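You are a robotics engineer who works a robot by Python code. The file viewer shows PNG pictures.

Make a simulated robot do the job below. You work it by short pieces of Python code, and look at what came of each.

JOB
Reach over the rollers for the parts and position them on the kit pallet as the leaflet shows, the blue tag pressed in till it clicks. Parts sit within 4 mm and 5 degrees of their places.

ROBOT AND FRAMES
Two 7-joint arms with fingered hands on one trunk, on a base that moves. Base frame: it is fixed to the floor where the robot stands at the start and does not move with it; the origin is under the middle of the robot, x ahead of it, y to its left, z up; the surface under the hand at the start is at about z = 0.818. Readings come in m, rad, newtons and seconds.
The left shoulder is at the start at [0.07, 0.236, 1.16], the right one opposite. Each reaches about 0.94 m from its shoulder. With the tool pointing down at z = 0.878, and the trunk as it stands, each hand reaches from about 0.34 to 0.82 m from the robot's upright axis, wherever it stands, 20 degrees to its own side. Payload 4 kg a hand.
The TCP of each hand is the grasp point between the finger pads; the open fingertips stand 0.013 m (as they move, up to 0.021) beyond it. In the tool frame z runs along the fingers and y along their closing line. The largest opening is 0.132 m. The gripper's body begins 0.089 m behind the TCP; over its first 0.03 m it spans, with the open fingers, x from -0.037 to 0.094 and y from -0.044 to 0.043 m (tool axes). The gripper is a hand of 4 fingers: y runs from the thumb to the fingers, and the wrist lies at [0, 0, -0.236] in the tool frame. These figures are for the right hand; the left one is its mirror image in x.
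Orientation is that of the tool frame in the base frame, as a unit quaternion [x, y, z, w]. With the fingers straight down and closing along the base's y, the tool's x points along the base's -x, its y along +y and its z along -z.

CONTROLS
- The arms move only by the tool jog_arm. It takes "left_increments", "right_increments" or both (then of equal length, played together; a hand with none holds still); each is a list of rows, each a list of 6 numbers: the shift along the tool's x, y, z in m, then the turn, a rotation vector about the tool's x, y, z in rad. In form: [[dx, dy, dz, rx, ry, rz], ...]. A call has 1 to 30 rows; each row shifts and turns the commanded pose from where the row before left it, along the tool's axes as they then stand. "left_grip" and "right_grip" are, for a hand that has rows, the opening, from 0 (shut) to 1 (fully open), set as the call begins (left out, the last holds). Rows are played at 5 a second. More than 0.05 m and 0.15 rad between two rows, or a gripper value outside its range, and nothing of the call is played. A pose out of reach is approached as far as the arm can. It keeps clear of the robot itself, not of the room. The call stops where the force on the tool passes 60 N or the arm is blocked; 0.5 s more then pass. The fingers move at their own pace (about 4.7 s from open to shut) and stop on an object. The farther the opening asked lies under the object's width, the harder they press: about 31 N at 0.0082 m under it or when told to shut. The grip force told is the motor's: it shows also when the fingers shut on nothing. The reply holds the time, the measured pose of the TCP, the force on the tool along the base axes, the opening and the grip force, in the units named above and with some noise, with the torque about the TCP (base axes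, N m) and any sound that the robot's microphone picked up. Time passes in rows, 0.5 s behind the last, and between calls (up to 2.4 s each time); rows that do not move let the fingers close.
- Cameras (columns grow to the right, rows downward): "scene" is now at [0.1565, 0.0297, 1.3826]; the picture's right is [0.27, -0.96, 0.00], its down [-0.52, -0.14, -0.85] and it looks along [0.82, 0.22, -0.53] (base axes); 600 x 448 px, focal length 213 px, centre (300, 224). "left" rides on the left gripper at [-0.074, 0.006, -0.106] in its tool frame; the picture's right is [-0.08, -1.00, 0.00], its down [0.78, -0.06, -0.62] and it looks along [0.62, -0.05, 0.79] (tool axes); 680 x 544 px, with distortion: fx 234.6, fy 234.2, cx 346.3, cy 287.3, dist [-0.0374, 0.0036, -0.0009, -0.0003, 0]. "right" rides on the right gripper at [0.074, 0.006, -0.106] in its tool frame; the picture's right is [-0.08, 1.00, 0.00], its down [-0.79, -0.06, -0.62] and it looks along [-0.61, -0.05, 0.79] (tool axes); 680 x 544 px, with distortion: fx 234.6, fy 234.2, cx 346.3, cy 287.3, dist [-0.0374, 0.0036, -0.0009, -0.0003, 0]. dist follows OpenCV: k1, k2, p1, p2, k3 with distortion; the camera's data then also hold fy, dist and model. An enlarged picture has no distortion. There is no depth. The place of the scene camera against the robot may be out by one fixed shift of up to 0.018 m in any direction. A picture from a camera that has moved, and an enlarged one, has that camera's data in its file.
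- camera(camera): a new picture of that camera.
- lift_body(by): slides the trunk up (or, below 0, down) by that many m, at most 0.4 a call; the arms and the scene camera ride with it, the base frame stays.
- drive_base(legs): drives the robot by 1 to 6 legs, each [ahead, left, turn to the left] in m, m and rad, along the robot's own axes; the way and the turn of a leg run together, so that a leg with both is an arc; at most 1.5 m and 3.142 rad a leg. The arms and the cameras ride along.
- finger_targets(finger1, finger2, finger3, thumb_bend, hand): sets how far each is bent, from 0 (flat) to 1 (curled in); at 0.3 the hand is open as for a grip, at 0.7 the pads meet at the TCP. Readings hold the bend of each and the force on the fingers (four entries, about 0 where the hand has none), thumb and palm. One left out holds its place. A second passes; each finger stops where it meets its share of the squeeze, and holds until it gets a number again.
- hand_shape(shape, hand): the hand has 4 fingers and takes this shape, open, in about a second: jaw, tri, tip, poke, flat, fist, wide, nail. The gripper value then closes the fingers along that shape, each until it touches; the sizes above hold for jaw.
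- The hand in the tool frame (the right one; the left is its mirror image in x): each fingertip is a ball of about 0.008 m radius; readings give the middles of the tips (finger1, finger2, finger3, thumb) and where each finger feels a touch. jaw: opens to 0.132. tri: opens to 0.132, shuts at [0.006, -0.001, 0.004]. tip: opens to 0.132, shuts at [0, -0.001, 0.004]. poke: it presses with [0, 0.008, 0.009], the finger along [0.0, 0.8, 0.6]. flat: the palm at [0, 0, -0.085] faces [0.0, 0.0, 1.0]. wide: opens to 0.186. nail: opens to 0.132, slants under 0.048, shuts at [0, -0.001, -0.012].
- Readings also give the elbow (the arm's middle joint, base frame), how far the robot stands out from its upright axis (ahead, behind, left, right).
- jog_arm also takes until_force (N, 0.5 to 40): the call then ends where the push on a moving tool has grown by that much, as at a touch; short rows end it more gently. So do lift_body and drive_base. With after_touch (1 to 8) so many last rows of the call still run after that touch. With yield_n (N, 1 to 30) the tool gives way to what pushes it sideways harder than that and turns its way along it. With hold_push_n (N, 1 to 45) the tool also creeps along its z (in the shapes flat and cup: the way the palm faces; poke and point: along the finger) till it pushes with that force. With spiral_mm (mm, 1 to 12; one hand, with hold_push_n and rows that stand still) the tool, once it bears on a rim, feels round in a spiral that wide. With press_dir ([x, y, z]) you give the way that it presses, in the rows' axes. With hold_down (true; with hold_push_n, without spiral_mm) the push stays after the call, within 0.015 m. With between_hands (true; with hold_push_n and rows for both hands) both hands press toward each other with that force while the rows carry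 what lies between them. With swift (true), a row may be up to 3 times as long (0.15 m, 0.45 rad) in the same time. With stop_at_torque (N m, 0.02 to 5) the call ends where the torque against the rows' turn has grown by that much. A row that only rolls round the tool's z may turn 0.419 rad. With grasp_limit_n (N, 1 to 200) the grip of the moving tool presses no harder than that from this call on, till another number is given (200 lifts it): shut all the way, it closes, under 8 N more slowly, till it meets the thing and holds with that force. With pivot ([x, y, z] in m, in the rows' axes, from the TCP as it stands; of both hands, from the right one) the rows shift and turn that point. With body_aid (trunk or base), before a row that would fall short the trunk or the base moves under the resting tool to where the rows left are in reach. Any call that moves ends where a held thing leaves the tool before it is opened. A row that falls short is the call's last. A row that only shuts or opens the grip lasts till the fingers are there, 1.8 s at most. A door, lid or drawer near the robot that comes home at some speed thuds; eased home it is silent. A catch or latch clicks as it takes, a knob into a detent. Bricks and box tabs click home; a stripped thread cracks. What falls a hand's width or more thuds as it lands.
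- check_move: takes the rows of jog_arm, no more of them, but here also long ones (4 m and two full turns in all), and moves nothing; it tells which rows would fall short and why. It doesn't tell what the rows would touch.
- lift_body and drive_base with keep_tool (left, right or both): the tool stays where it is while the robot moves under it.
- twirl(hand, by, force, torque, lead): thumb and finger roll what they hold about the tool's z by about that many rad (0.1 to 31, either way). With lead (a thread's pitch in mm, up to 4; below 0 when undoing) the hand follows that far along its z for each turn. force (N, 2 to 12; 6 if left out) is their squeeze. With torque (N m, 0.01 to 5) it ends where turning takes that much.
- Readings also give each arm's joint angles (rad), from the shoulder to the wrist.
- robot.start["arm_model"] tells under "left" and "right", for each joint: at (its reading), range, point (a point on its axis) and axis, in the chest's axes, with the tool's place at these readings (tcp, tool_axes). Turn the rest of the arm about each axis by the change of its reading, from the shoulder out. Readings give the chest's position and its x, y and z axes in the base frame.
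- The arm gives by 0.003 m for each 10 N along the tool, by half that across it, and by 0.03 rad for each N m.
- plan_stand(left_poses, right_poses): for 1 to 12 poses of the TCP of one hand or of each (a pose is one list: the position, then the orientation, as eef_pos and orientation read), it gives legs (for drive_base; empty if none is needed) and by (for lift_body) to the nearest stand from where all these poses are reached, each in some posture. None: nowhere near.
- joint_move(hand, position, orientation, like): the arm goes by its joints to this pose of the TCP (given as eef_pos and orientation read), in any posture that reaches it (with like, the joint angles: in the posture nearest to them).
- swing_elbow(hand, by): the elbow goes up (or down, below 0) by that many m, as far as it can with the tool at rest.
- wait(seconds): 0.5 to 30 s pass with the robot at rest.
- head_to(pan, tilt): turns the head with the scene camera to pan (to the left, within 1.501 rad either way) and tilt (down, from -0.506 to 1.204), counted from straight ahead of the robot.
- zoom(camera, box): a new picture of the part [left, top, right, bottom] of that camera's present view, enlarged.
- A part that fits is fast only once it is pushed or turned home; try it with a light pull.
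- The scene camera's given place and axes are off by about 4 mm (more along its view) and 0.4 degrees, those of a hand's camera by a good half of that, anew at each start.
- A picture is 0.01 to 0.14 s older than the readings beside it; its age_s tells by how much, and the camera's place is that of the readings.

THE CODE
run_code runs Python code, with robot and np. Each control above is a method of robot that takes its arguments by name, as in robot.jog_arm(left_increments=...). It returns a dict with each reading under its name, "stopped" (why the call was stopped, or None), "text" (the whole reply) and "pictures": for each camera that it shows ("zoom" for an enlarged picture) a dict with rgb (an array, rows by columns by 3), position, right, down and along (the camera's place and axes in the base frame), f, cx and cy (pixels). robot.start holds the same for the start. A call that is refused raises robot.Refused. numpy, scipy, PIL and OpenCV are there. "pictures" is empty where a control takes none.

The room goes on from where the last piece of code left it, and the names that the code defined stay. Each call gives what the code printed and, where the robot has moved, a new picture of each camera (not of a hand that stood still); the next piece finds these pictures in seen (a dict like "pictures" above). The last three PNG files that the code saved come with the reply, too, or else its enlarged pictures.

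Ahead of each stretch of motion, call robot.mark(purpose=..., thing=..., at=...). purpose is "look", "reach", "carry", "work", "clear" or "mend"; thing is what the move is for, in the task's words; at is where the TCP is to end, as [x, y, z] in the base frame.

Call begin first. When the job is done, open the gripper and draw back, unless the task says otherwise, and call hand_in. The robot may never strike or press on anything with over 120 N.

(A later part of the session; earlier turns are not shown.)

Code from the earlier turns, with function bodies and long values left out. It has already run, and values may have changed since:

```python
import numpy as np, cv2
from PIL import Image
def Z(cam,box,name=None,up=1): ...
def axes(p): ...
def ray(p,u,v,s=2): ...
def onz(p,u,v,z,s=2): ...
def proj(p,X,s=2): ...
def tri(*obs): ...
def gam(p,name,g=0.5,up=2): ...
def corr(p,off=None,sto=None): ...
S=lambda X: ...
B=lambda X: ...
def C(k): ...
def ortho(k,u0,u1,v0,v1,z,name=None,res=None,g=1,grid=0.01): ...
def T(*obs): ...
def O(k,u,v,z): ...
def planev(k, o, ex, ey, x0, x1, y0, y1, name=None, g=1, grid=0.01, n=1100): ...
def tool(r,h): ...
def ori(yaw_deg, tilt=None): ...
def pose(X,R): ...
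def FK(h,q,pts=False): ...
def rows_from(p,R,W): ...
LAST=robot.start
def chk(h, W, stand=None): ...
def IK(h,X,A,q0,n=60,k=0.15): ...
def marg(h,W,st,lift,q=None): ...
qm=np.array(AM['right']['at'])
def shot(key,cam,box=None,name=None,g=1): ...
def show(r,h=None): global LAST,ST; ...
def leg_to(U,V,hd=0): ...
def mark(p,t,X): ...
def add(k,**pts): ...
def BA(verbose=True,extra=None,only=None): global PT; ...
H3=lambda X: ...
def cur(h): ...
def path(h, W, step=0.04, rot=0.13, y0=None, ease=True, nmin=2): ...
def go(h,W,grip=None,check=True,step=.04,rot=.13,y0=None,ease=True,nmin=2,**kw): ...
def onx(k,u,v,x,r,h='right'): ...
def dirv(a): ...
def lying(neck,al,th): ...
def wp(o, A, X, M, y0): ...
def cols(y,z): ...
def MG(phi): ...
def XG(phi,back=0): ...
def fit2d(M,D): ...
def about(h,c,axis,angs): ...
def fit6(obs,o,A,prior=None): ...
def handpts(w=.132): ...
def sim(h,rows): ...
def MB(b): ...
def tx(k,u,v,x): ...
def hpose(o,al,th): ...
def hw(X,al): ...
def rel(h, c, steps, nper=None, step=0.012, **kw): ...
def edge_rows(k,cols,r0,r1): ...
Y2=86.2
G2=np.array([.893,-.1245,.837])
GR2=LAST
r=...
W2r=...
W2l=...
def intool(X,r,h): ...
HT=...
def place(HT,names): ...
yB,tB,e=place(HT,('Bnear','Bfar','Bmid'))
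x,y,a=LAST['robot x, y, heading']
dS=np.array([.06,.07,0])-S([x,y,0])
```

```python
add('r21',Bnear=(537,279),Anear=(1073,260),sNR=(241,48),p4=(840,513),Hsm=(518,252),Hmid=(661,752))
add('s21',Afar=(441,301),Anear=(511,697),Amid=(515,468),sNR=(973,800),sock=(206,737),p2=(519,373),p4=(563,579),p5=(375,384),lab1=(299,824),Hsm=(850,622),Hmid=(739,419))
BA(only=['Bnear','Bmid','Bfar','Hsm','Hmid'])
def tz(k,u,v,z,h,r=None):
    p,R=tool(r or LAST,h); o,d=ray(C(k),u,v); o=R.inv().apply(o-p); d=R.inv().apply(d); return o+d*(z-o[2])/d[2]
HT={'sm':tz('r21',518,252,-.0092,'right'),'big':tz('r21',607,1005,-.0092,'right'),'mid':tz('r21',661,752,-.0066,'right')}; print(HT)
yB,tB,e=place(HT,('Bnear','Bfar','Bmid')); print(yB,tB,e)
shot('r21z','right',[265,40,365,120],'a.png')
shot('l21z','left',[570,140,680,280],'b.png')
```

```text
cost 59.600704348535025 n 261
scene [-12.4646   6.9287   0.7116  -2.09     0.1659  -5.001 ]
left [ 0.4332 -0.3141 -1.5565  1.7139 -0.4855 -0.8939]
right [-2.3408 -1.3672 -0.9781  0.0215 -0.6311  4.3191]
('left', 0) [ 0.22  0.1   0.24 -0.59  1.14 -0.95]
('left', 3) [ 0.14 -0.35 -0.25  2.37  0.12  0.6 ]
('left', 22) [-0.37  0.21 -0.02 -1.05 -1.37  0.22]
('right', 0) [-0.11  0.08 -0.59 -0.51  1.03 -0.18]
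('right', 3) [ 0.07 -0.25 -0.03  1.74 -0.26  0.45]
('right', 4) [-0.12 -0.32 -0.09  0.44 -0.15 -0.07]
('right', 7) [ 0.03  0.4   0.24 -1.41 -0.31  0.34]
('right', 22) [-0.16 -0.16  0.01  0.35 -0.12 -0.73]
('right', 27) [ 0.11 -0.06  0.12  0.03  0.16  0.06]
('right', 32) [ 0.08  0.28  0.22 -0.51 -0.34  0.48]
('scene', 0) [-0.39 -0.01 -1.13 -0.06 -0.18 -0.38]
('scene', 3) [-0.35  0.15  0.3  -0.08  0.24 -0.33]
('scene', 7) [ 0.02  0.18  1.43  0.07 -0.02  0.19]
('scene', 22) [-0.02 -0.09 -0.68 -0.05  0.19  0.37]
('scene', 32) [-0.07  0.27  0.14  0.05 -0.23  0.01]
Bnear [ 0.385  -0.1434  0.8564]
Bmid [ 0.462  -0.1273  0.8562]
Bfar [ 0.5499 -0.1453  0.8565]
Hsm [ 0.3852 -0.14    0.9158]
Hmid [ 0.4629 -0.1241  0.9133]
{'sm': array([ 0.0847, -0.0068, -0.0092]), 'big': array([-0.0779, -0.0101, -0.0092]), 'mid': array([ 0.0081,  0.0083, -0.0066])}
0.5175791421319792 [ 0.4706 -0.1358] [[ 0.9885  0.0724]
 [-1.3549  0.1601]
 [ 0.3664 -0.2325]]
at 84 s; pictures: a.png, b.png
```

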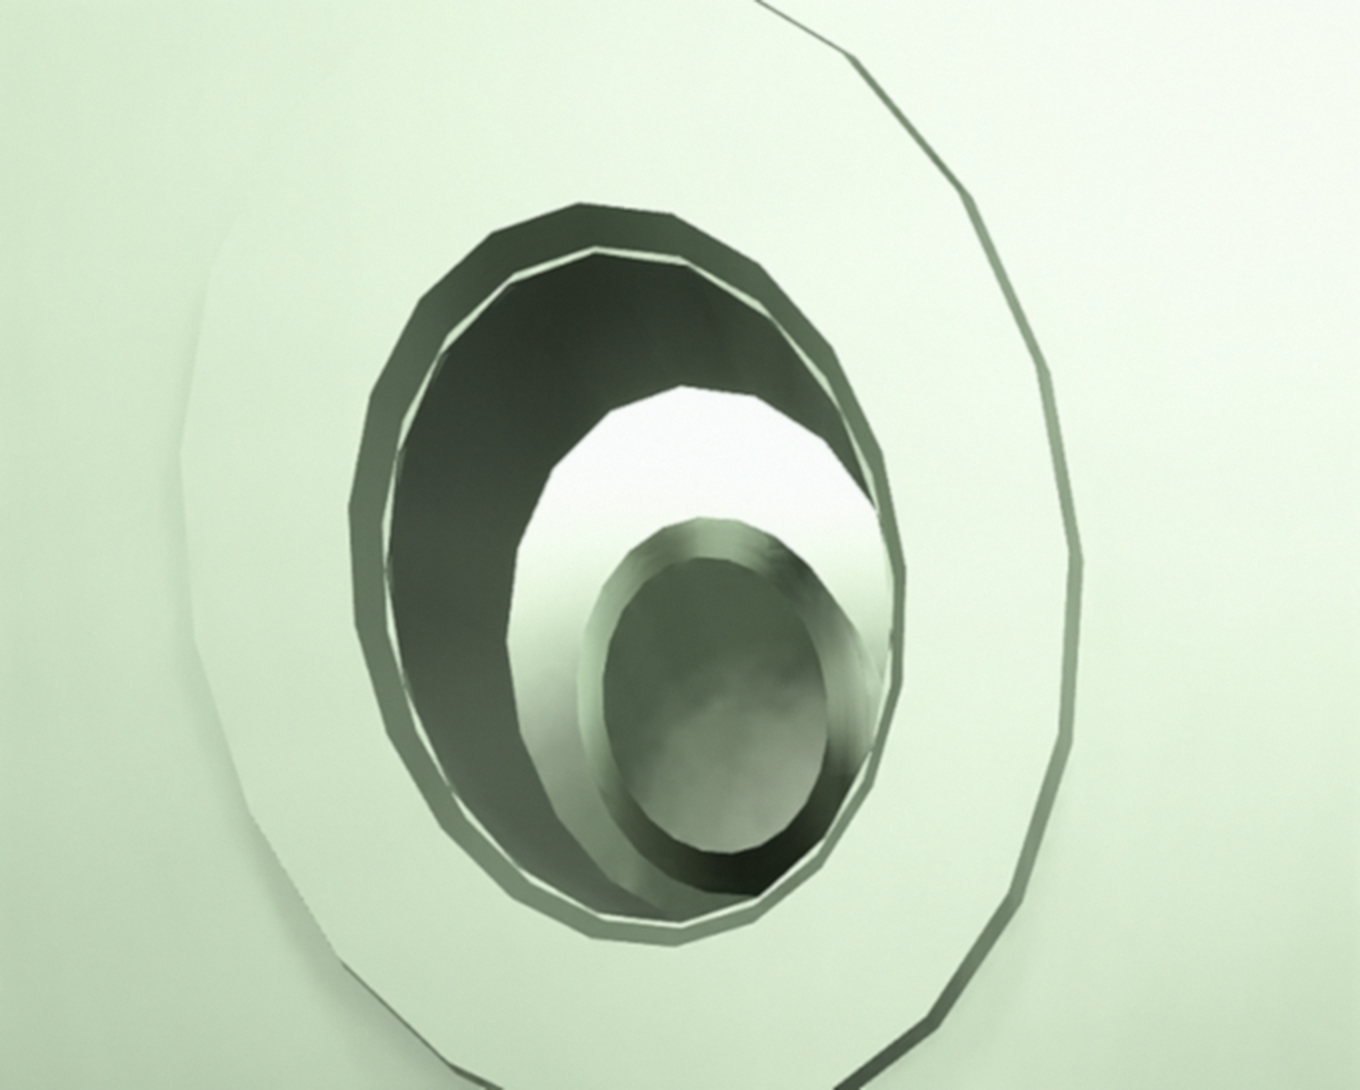

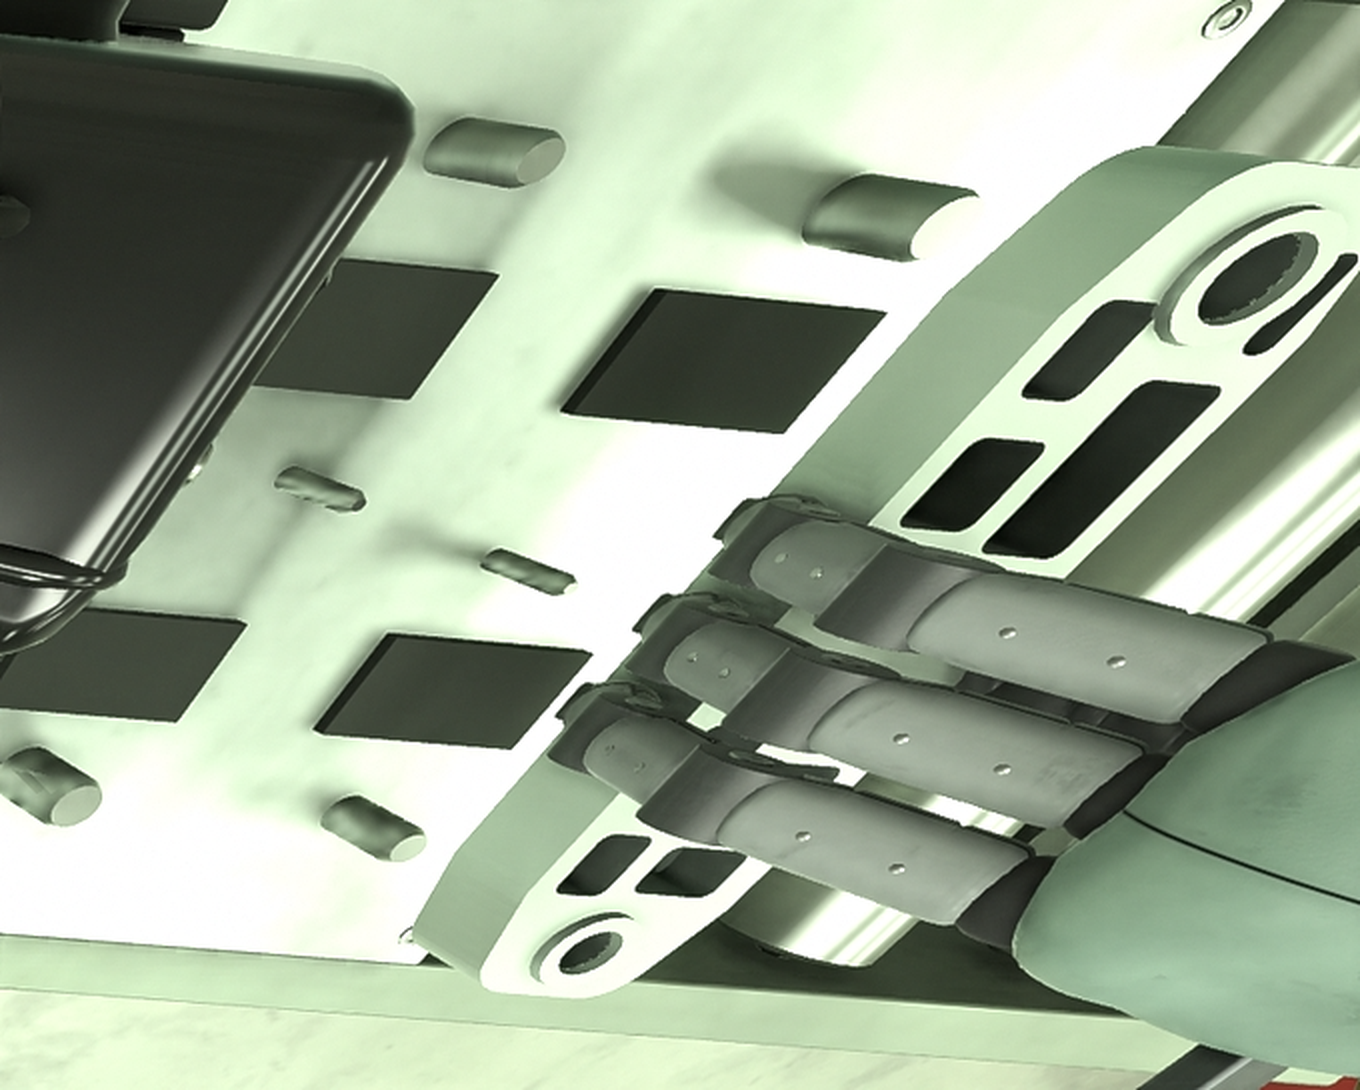

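```python
rel('right',cur('right')[0],[([-.0003,-.0033,-.015],[0,0,.1]),([-.0003,-.0033,-.031],[0,0,.1])],nper=[2,3])
shot('r22z','right',[265,40,365,120],'a.png')
shot('l22z','left',[570,140,680,280],'b.png')
shot('s22','scene',[310,220,400,300],'c.png')
shot('r22','right',[150,0,590,400]);
```

```text
t 85.7 stopped None [('right_touch', [[0.0225, 0.02, 0.0047], [0.0002, 0.0198, 0.005], [-0.0231, 0.0195, 0.0055], [-0.0006, -0.036, 0.0043]]), ("right joints allow a turn about the tool's z of", [1.571, -4.363])]
  right [ 0.4674 -0.1363  0.8759] yaw 0.40 z [-0.0015  0.0042 -1.    ] F [0.0, 0.3, -3.4] M [0.07, 0.05, 0.0] w 0.0505 28.0 [9.6, 9.9, 8.6, 0.0, 28.1, 0.0] q [1.721, 0.799, -2.051, 2.187, -1.201, -0.127, 1.333]
at 86 s; pictures: scene, right, a.png, b.png, c.png
```

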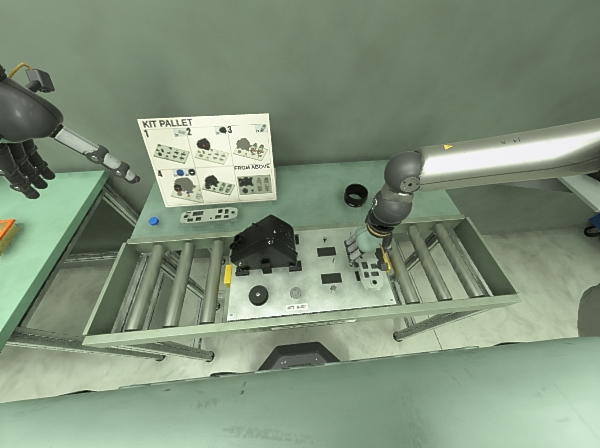

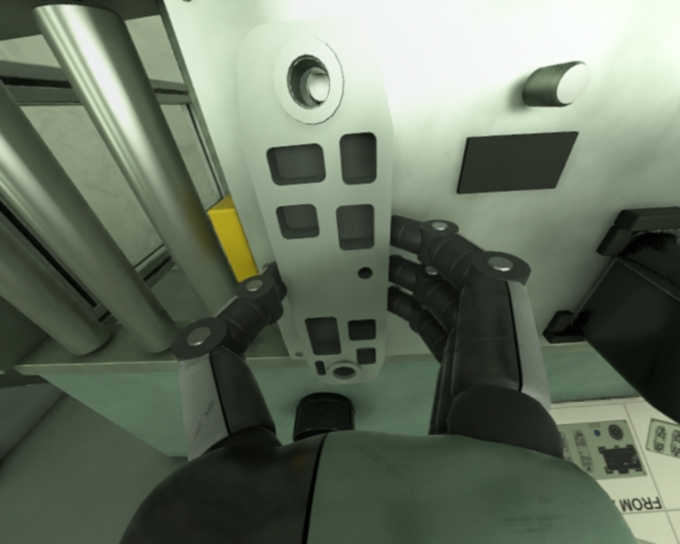

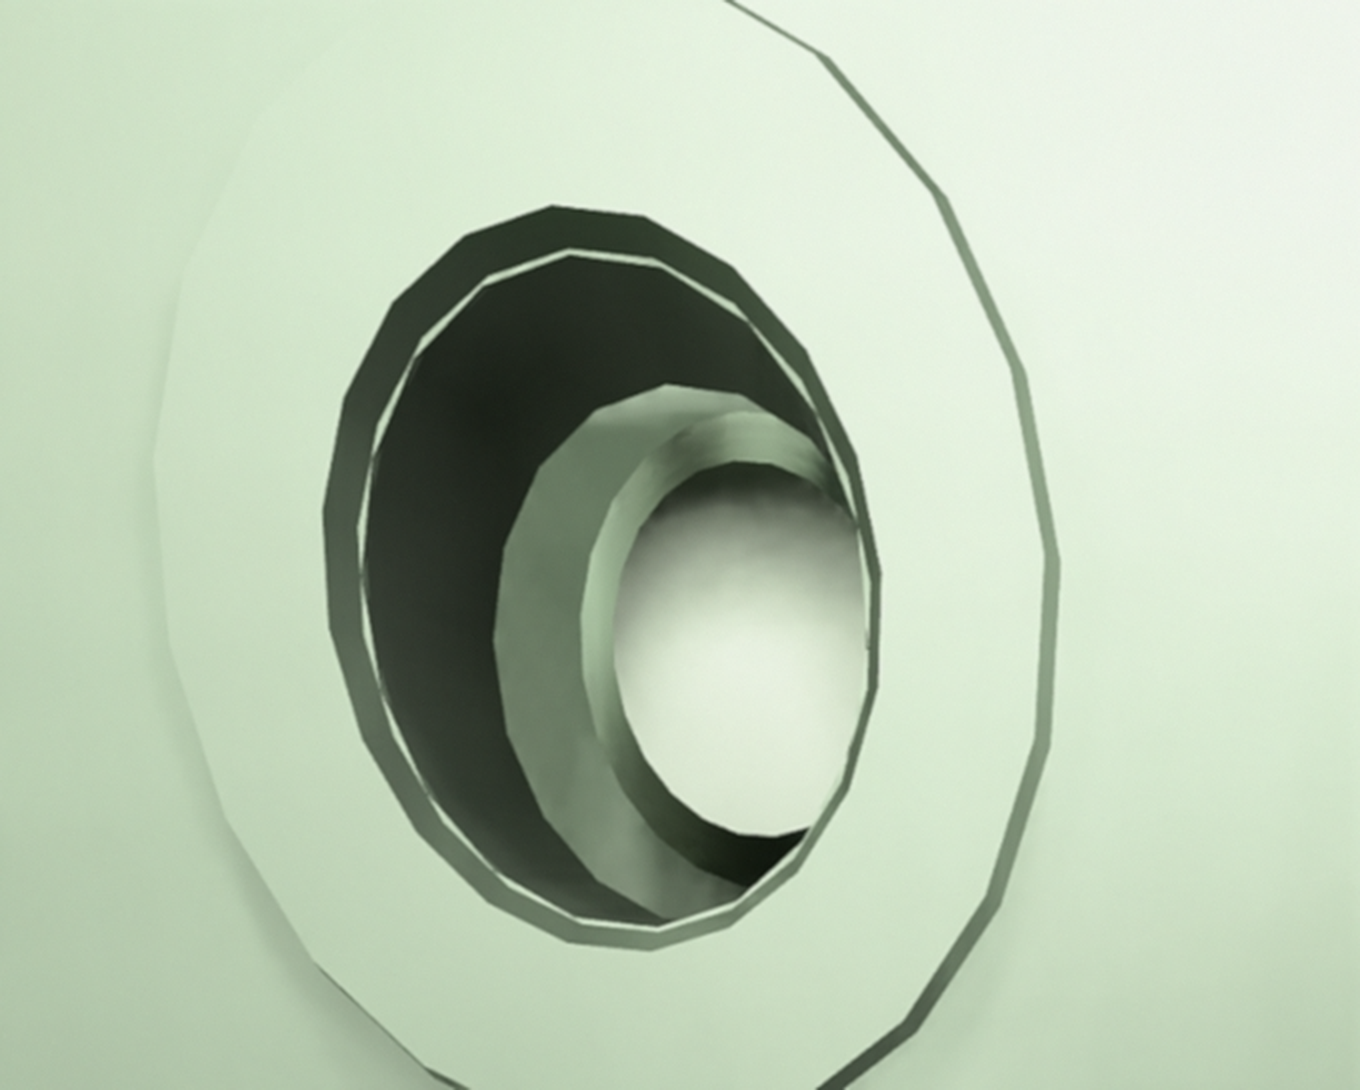

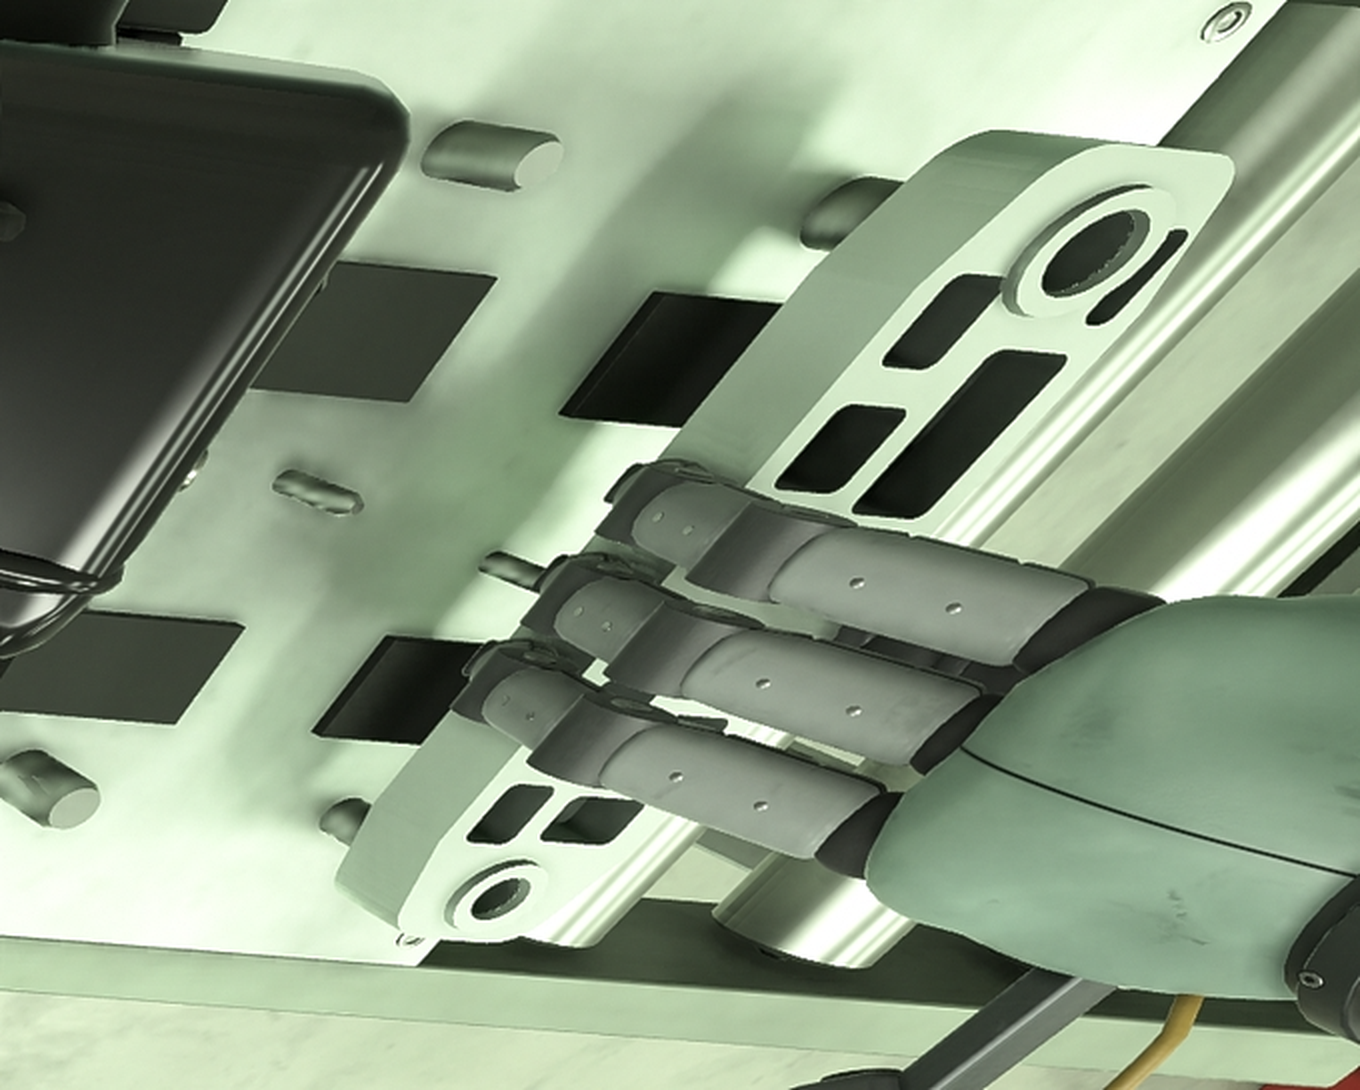

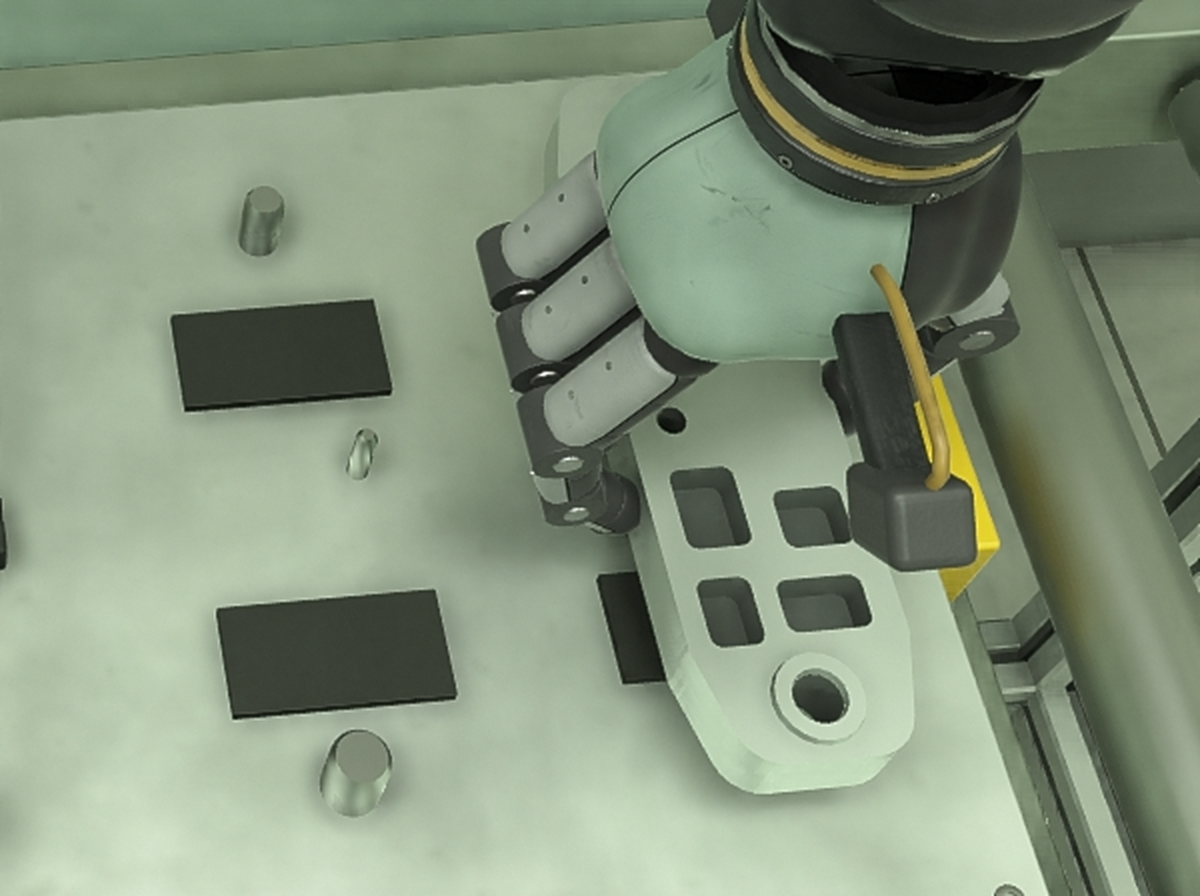

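```python
a,e1=T(('r22z',602,578),('s22',820,695)); m=O('s22',671,420,a[2]-.0026); b=O('l22z',1095,253,a[2]); a2=O('l22z',500,898,a[2])
print(a-S(PT['Bnear']),e1,m-S(PT['Bmid']),'left cam',a2-S(PT['Bnear']),b-S(PT['Bfar']))
print('ref',O('s22',362,755,.8564)-S(PT['Anear']),O('s22',265,199,.8564)-S(PT['Afar']),O('l22z',539,164,.8564)-S(PT['Afar']),O('l22z',74,809,.8564)-S(PT['Anear']))
print(O('r22z',758,649,.8564)-O('r22z',710,660,a[2]-.025))
```

```text
[ 0.0001 -0.0016  0.0293] [0.1973 0.1973] [ 0.0001 -0.0014  0.0268] left cam [0.0025 0.001  0.0293] [0.0017 0.0007 0.0292]
ref [-0.     -0.0003  0.0001] [ 0.0001 -0.0002  0.0001] [0.0012 0.0004 0.0001] [0.0012 0.001  0.0001]
[-0.0004  0.0012 -0.0043]
at 86 s; pictures: none, as the robot has not moved
```

```python
rel('right',cur('right')[0],[([0,.0014,-.001],[0,0,.1]),([0,.0014,-.009],[0,0,.1]),([0,.0014,-.026],[0,0,.1])],nper=[1,4,5],until_force=7)
shot('r23z','right',[265,40,365,120],'a.png')
shot('l23z','left',[570,140,680,280],'b.png')
```

```text
t 88.4 stopped stopped in row 10 (right hand): the force on the tool changed by as much as was asked; the commanded pose now lies on the row's line, as far along as the tool got [('right_touch', [[0.0234, 0.0199, 0.0049], [0.0004, 0.02, 0.0044], [-0.0239, 0.0197, 0.0043], [0.0002, -0.0355, 0.0042]]), ("right joints allow a turn about the tool's z of", [1.745, -4.363]), ('stopped in row 10 (right hand)', "the force on the tool changed by as much as was asked; the commanded pose now lies on the row's line, as far along as the tool got")]
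  right [ 0.4686 -0.1343  0.8532] yaw 0.40 z [-0.0015  0.0042 -1.    ] F [0.9, -0.7, -3.3] M [0.05, 0.04, -0.07] w 0.0506 28.3 [9.4, 10.3, 8.6, 0.0, 28.8, 0.0] q [1.665, 0.782, -2.065, 2.149, -1.168, -0.175, 1.311]
at 88 s; pictures: scene, right, a.png, b.png
```

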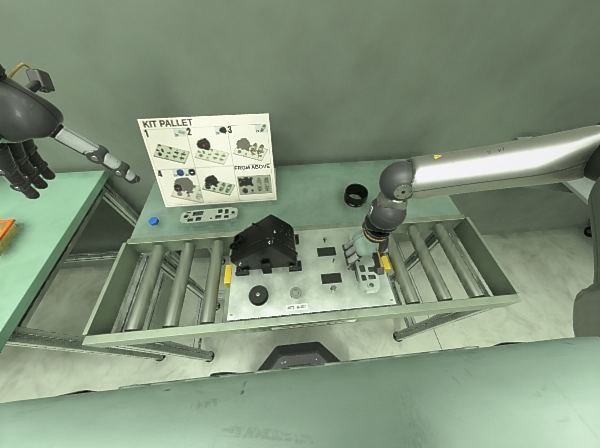

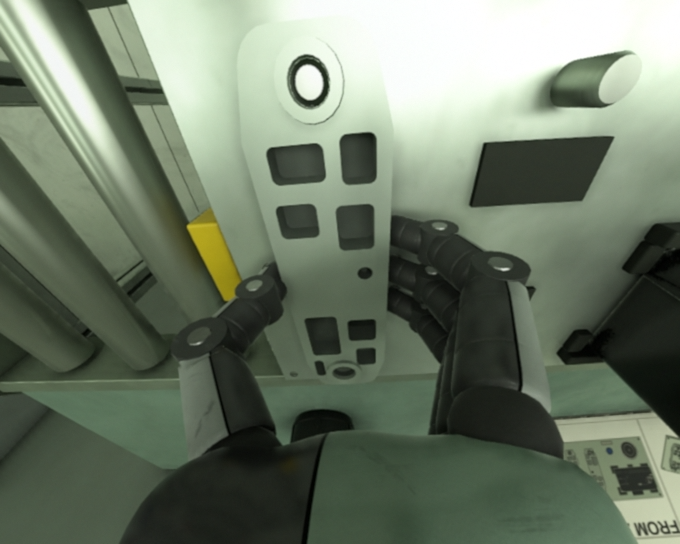

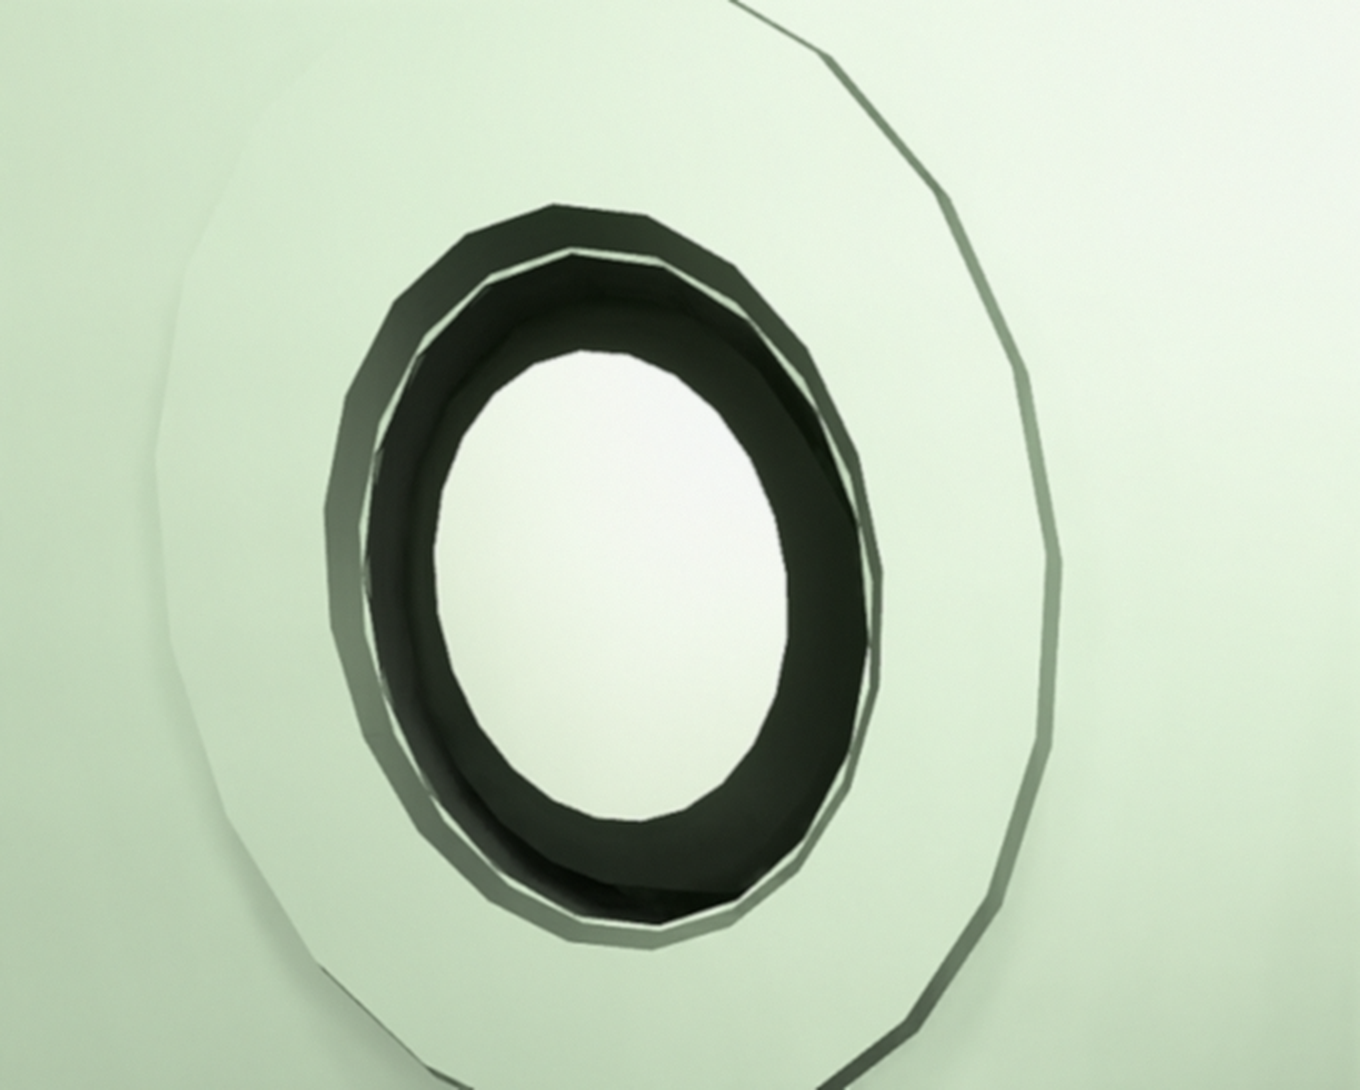

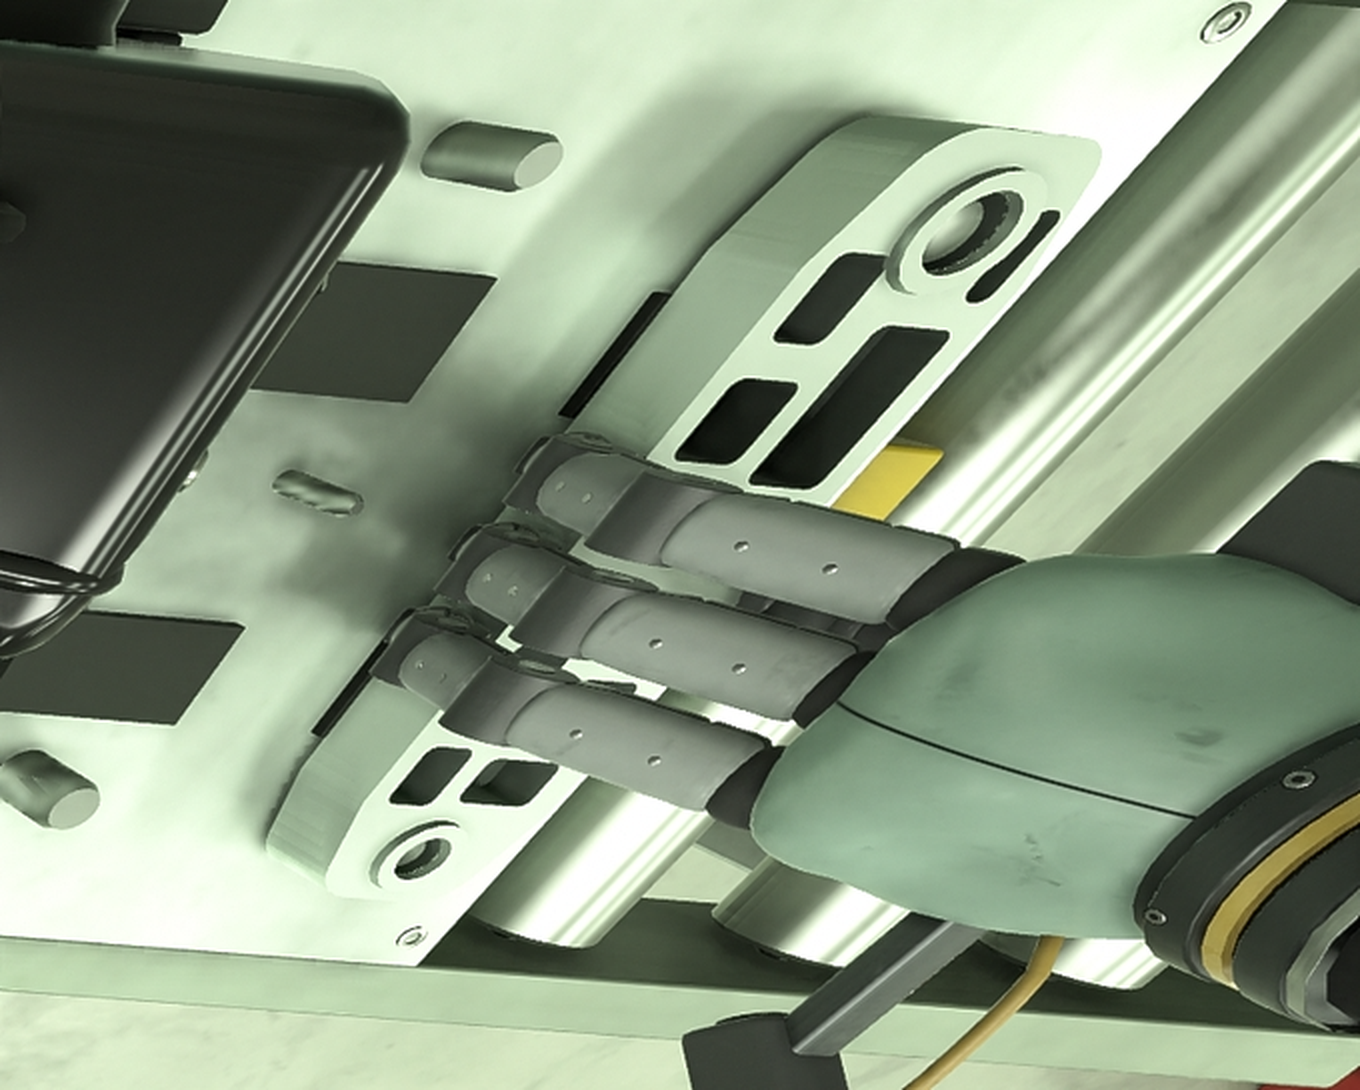

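```python
mark('clear','far plate',[.47,-.135,.93])
r=robot.jog_arm(right_increments=[[0,0,.001,0,0,0]]+[[0]*6]*2,right_grip=.088/.132); show(r,'right'); print(r['right_fingertips'])
ims=[ortho(k,.685,.80,-.248,-.133,.866,None,res=.115/640,g=.45) for k in('r1ring','s1ring','rh','l1ring')]
Image.fromarray(np.vstack([np.hstack(ims[:2]),np.hstack(ims[2:])])).save('a.png')
ortho('l1p1',.63,.78,.24,.59,.8425,'b.png',g=1.5);
print([S(PT[n]) for n in('P1sm','P1big','P1mid','tag')])
```

```text
t 90.4 stopped None [('left_mean force', [0.22, 0.16, 0.47]), ('right_mean force', [-0.11, 0.13, 0.21]), ("right joints allow a turn about the tool's z of", [1.745, -4.363])]
  right [ 0.4704 -0.1341  0.853 ] yaw 0.40 z [ 0.0003  0.002  -1.    ] F [0.3, 0.1, -0.3] M [0.01, 0.02, 0.04] w 0.0888 0.1 [0.0, 0.0, 0.0, 0.0, 0.0, 0.0] q [1.663, 0.782, -2.065, 2.147, -1.166, -0.176, 1.307]
[[0.0233, 0.0521, 0.0056], [0.0, 0.0524, 0.005], [-0.0232, 0.0522, 0.0049], [-0.0009, -0.0561, 0.0037]]
[array([0.6992, 0.2739, 0.8445]), array([0.6959, 0.4389, 0.8443]), array([0.6807, 0.3502, 0.8419]), array([0.6913, 0.5539, 0.8407])]
at 90 s; pictures: scene, right, a.png, b.png
```

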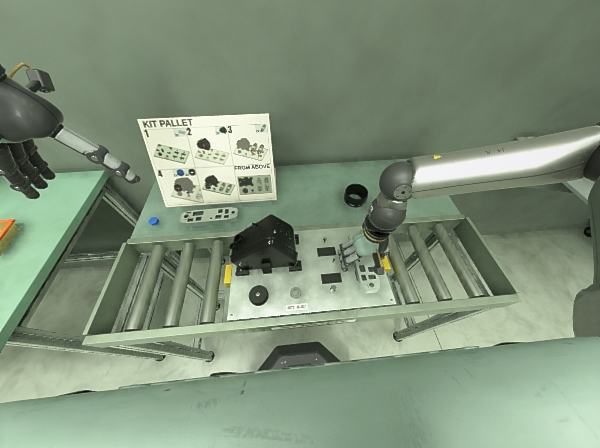

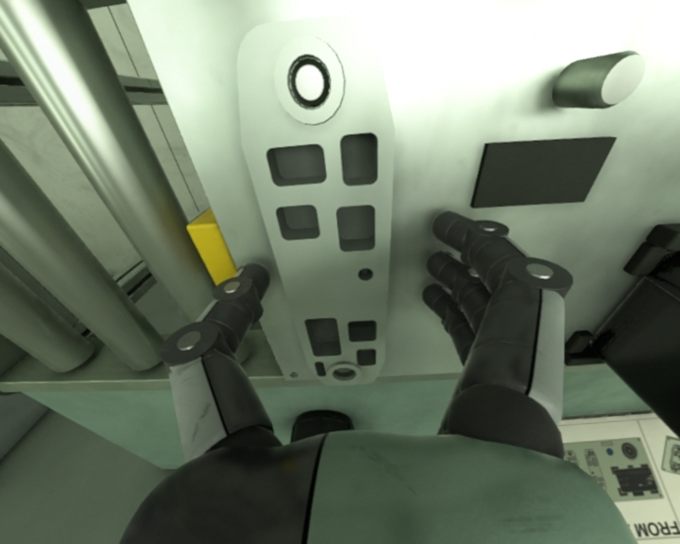

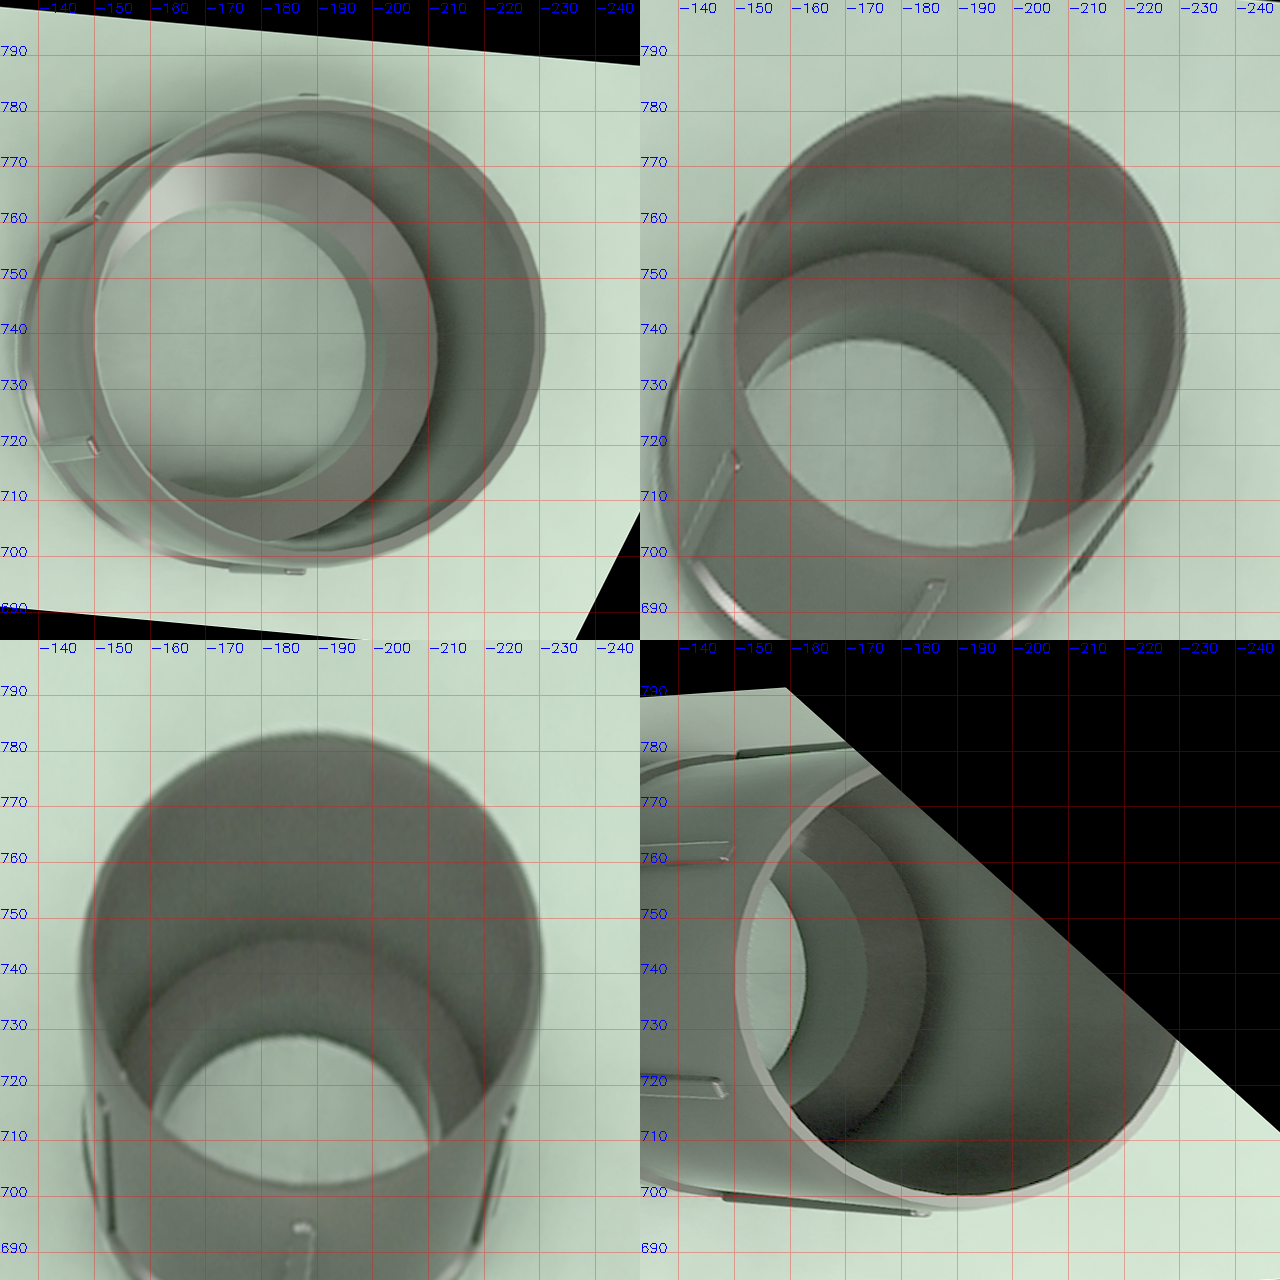

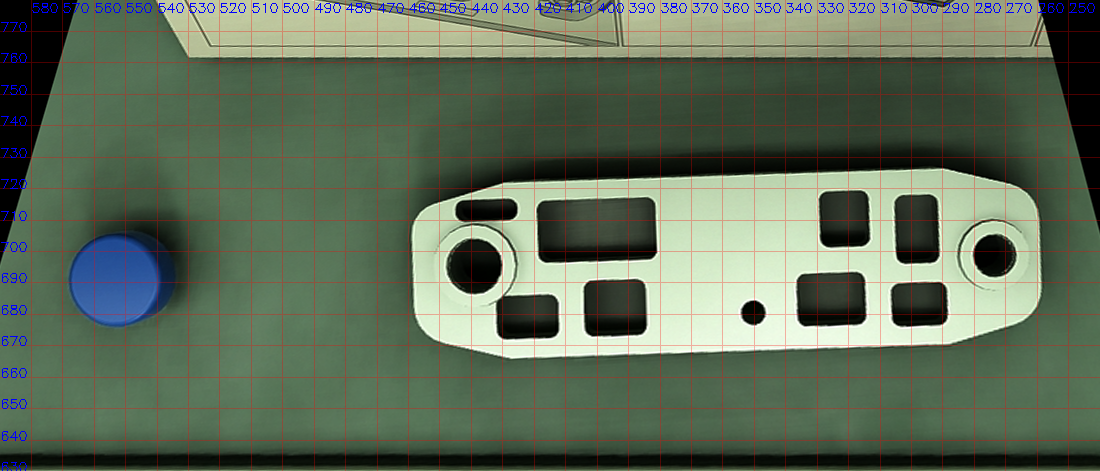

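```python
GRG=np.array([.740,-.1897,.853]); YR=13.3
mark('reach','black ring',GRG)
go('right',[([.474,-.136,.90],1),([.60,-.165,.93],8),(GRG+[0,0,.06],YR)],grip=.108/.132)
def chest():
    return np.array(LAST['chest position']),np.array(LAST['chest axes']).T
cp,cA=chest(); q0=np.array(LAST['left_joint angles'])
for X in ([.62,.359,1.05],[.68,.359,.95]):
    q1,err,m=IK('left',cA.T@(B(X)-cp),cA.T@ori(91.8).as_matrix(),qm,80); print(q1,err,m)
    for t in np.linspace(0,1,11):
        x,a,L=FK('left',q0+(q1-q0)*t,True); print('%.1f'%t,S(cp+cA@x),S(cA@a[:,2]),'elbow',S(cp+cA@L[3][0]))
```

```text
rows 10
every row is in reach
t 92.9 stopped None [("right joints allow a turn about the tool's z of", [2.793, -3.665])]
  right [ 0.7397 -0.1897  0.9148] yaw 13.47 z [ 0.002 -0.    -1.   ] F [0.1, 0.6, 0.7] M [0.02, -0.02, 0.0] w 0.1083 0.1 [0.0, 0.0, 0.1, 0.0, 0.1, 0.1] q [1.719, 0.389, -2.126, 0.983, -1.215, 0.384, 0.393]
[ 2.135   0.704  -2.1572  1.6637 -1.333   0.3994 -0.6595] 3.8558667416000476e-16 [0.832  1.1054 0.4085 0.8496 0.1331 1.6077 2.3424]
0.0 [0.4999 0.4195 1.1991] [ 0.0006  0.0005 -1.    ] elbow [0.2123 0.5143 1.5424]
0.1 [0.4883 0.4937 1.2032] [ 0.1145 -0.1192 -0.9863] elbow [0.1523 0.5655 1.5071]
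0.2 [0.4751 0.5379 1.1771] [ 0.1998 -0.2521 -0.9469] elbow [0.1133 0.6069 1.4517]
0.3 [0.4739 0.5464 1.1324] [ 0.2446 -0.3891 -0.8881] elbow [0.1015 0.6365 1.3869]
0.4 [0.4878 0.5212 1.085 ] [ 0.2393 -0.5144 -0.8235] elbow [0.118  0.6533 1.3252]
0.5 [0.511  0.4712 1.0471] [ 0.1829 -0.6064 -0.7739] elbow [0.1588 0.6569 1.2782]
0.6 [0.5347 0.411  1.0232] [ 0.0899 -0.6422 -0.7613] elbow [0.2152 0.6478 1.2545]
0.7 [0.554  0.3572 1.0111] [-0.0088 -0.6026 -0.798 ] elbow [0.2761 0.6273 1.2583]
0.8 [0.5708 0.3251 1.0082] [-0.0738 -0.4774 -0.8756] elbow [0.3301 0.597  1.2889]
0.9 [0.5915 0.3248 1.0174] [-0.0732 -0.2703 -0.96  ] elbow [0.3673 0.5588 1.3413]
1.0 [0.62  0.359 1.05 ] [ 0. -0. -1.] elbow [0.381  0.5146 1.4073]
[ 1.8174  0.5981 -2.0574  1.3373 -1.2787  0.2763 -0.8115] 2.0926186331018653e-16 [1.1497 0.9996 0.5082 1.1759 0.1874 1.7308 2.1904]
0.0 [0.4999 0.4195 1.1991] [ 0.0006  0.0005 -1.    ] elbow [0.2123 0.5143 1.5424]
0.1 [0.499  0.4987 1.2002] [ 0.1242 -0.1247 -0.9844] elbow [0.1598 0.5678 1.5039]
0.2 [0.4919 0.5534 1.1692] [ 0.2157 -0.248  -0.9445] elbow [0.1261 0.6103 1.447 ]
0.3 [0.4924 0.5741 1.1146] [ 0.2639 -0.3692 -0.8911] elbow [0.1168 0.6398 1.3808]
0.4 [0.506  0.5587 1.0518] [ 0.2624 -0.481  -0.8366] elbow [0.1335 0.6549 1.316 ]
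0.5 [0.5298 0.5138 0.9948] [ 0.2109 -0.5679 -0.7956] elbow [0.173  0.6555 1.263 ]
0.6 [0.5567 0.453  0.9521] [ 0.1207 -0.6081 -0.7846] elbow [0.2289 0.6421 1.2299]
0.7 [0.5817 0.3937 0.9249] [ 0.0177 -0.5794 -0.8149] elbow [0.2918 0.6161 1.2213]
0.8 [0.6061 0.3524 0.9123] [-0.0598 -0.4663 -0.8826] elbow [0.352  0.5793 1.2378]
0.9 [0.6368 0.34   0.9173] [-0.0729 -0.2675 -0.9608] elbow [0.4006 0.534  1.2763]
1.0 [0.68  0.359 0.95 ] [ 0. -0. -1.] elbow [0.4308 0.4825 1.3309]
at 93 s; pictures: scene, right
```

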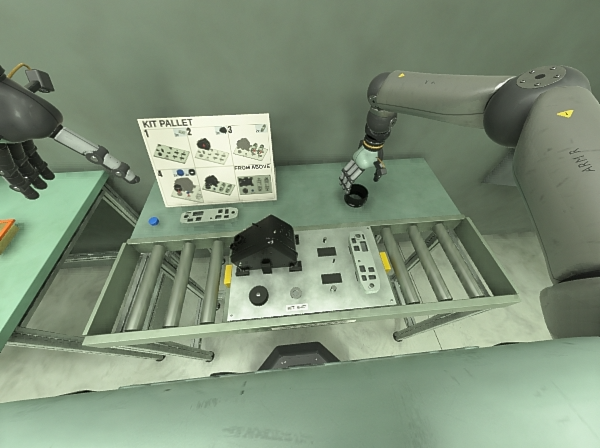

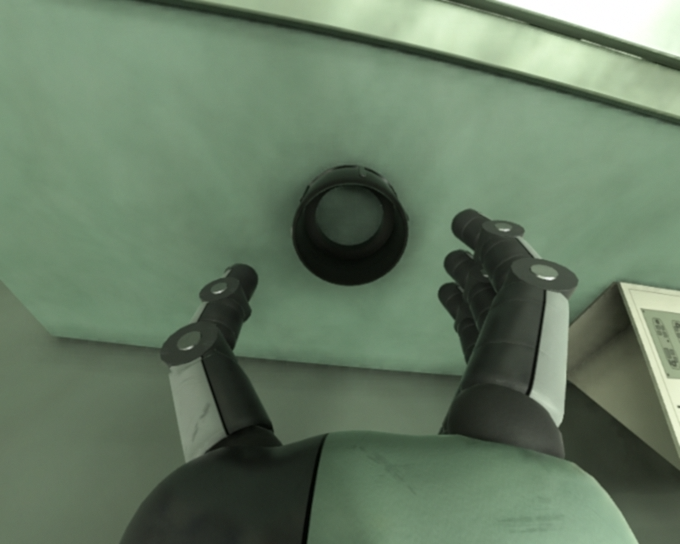

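```python
G1=np.array([.6950,.3585,.8365]); Y1=91.8
X=[.63,.36,1.04]; q1,err,m=IK('left',cA.T@(B(X)-cp),cA.T@ori(Y1).as_matrix(),qm,80)
mark('reach','near plate',G1)
ps=pose(X,ori(Y1))
show(robot.joint_move(hand='left',position=ps[:3],orientation=ps[3:],like=[float(a) for a in q1]),'left')
print(chk('left',[(G1+[0,0,.04],Y1),(G1,Y1),([.68,.33,.93],Y1),([.62,.12,1.04],140),([.473,-.036,.95],180),([.473,-.036,.854],180)])['text'])
shot('l25','left',None,'a.png')
```

```text
t 99.0 stopped None []
  left [0.6304 0.3603 1.0407] yaw 91.81 z [ 0.0031  0.0025 -1.    ] F [-0.8, -0.5, 0.7] M [-0.05, 0.02, 0.0] w 0.1317 0.1 [0.0, 0.0, 0.1, 0.1, 0.0, 0.0] q [2.108, 0.7, -2.142, 1.644, -1.333, 0.38, -0.67]
every row is in reach
left fingertips at the last pose, as now bent (base frame): [[0.462, 0.007, 0.85], [0.485, 0.013, 0.85], [0.507, 0.019, 0.85], [0.446, 0.158, 0.851]]
at 99 s; pictures: scene, left, a.png
```

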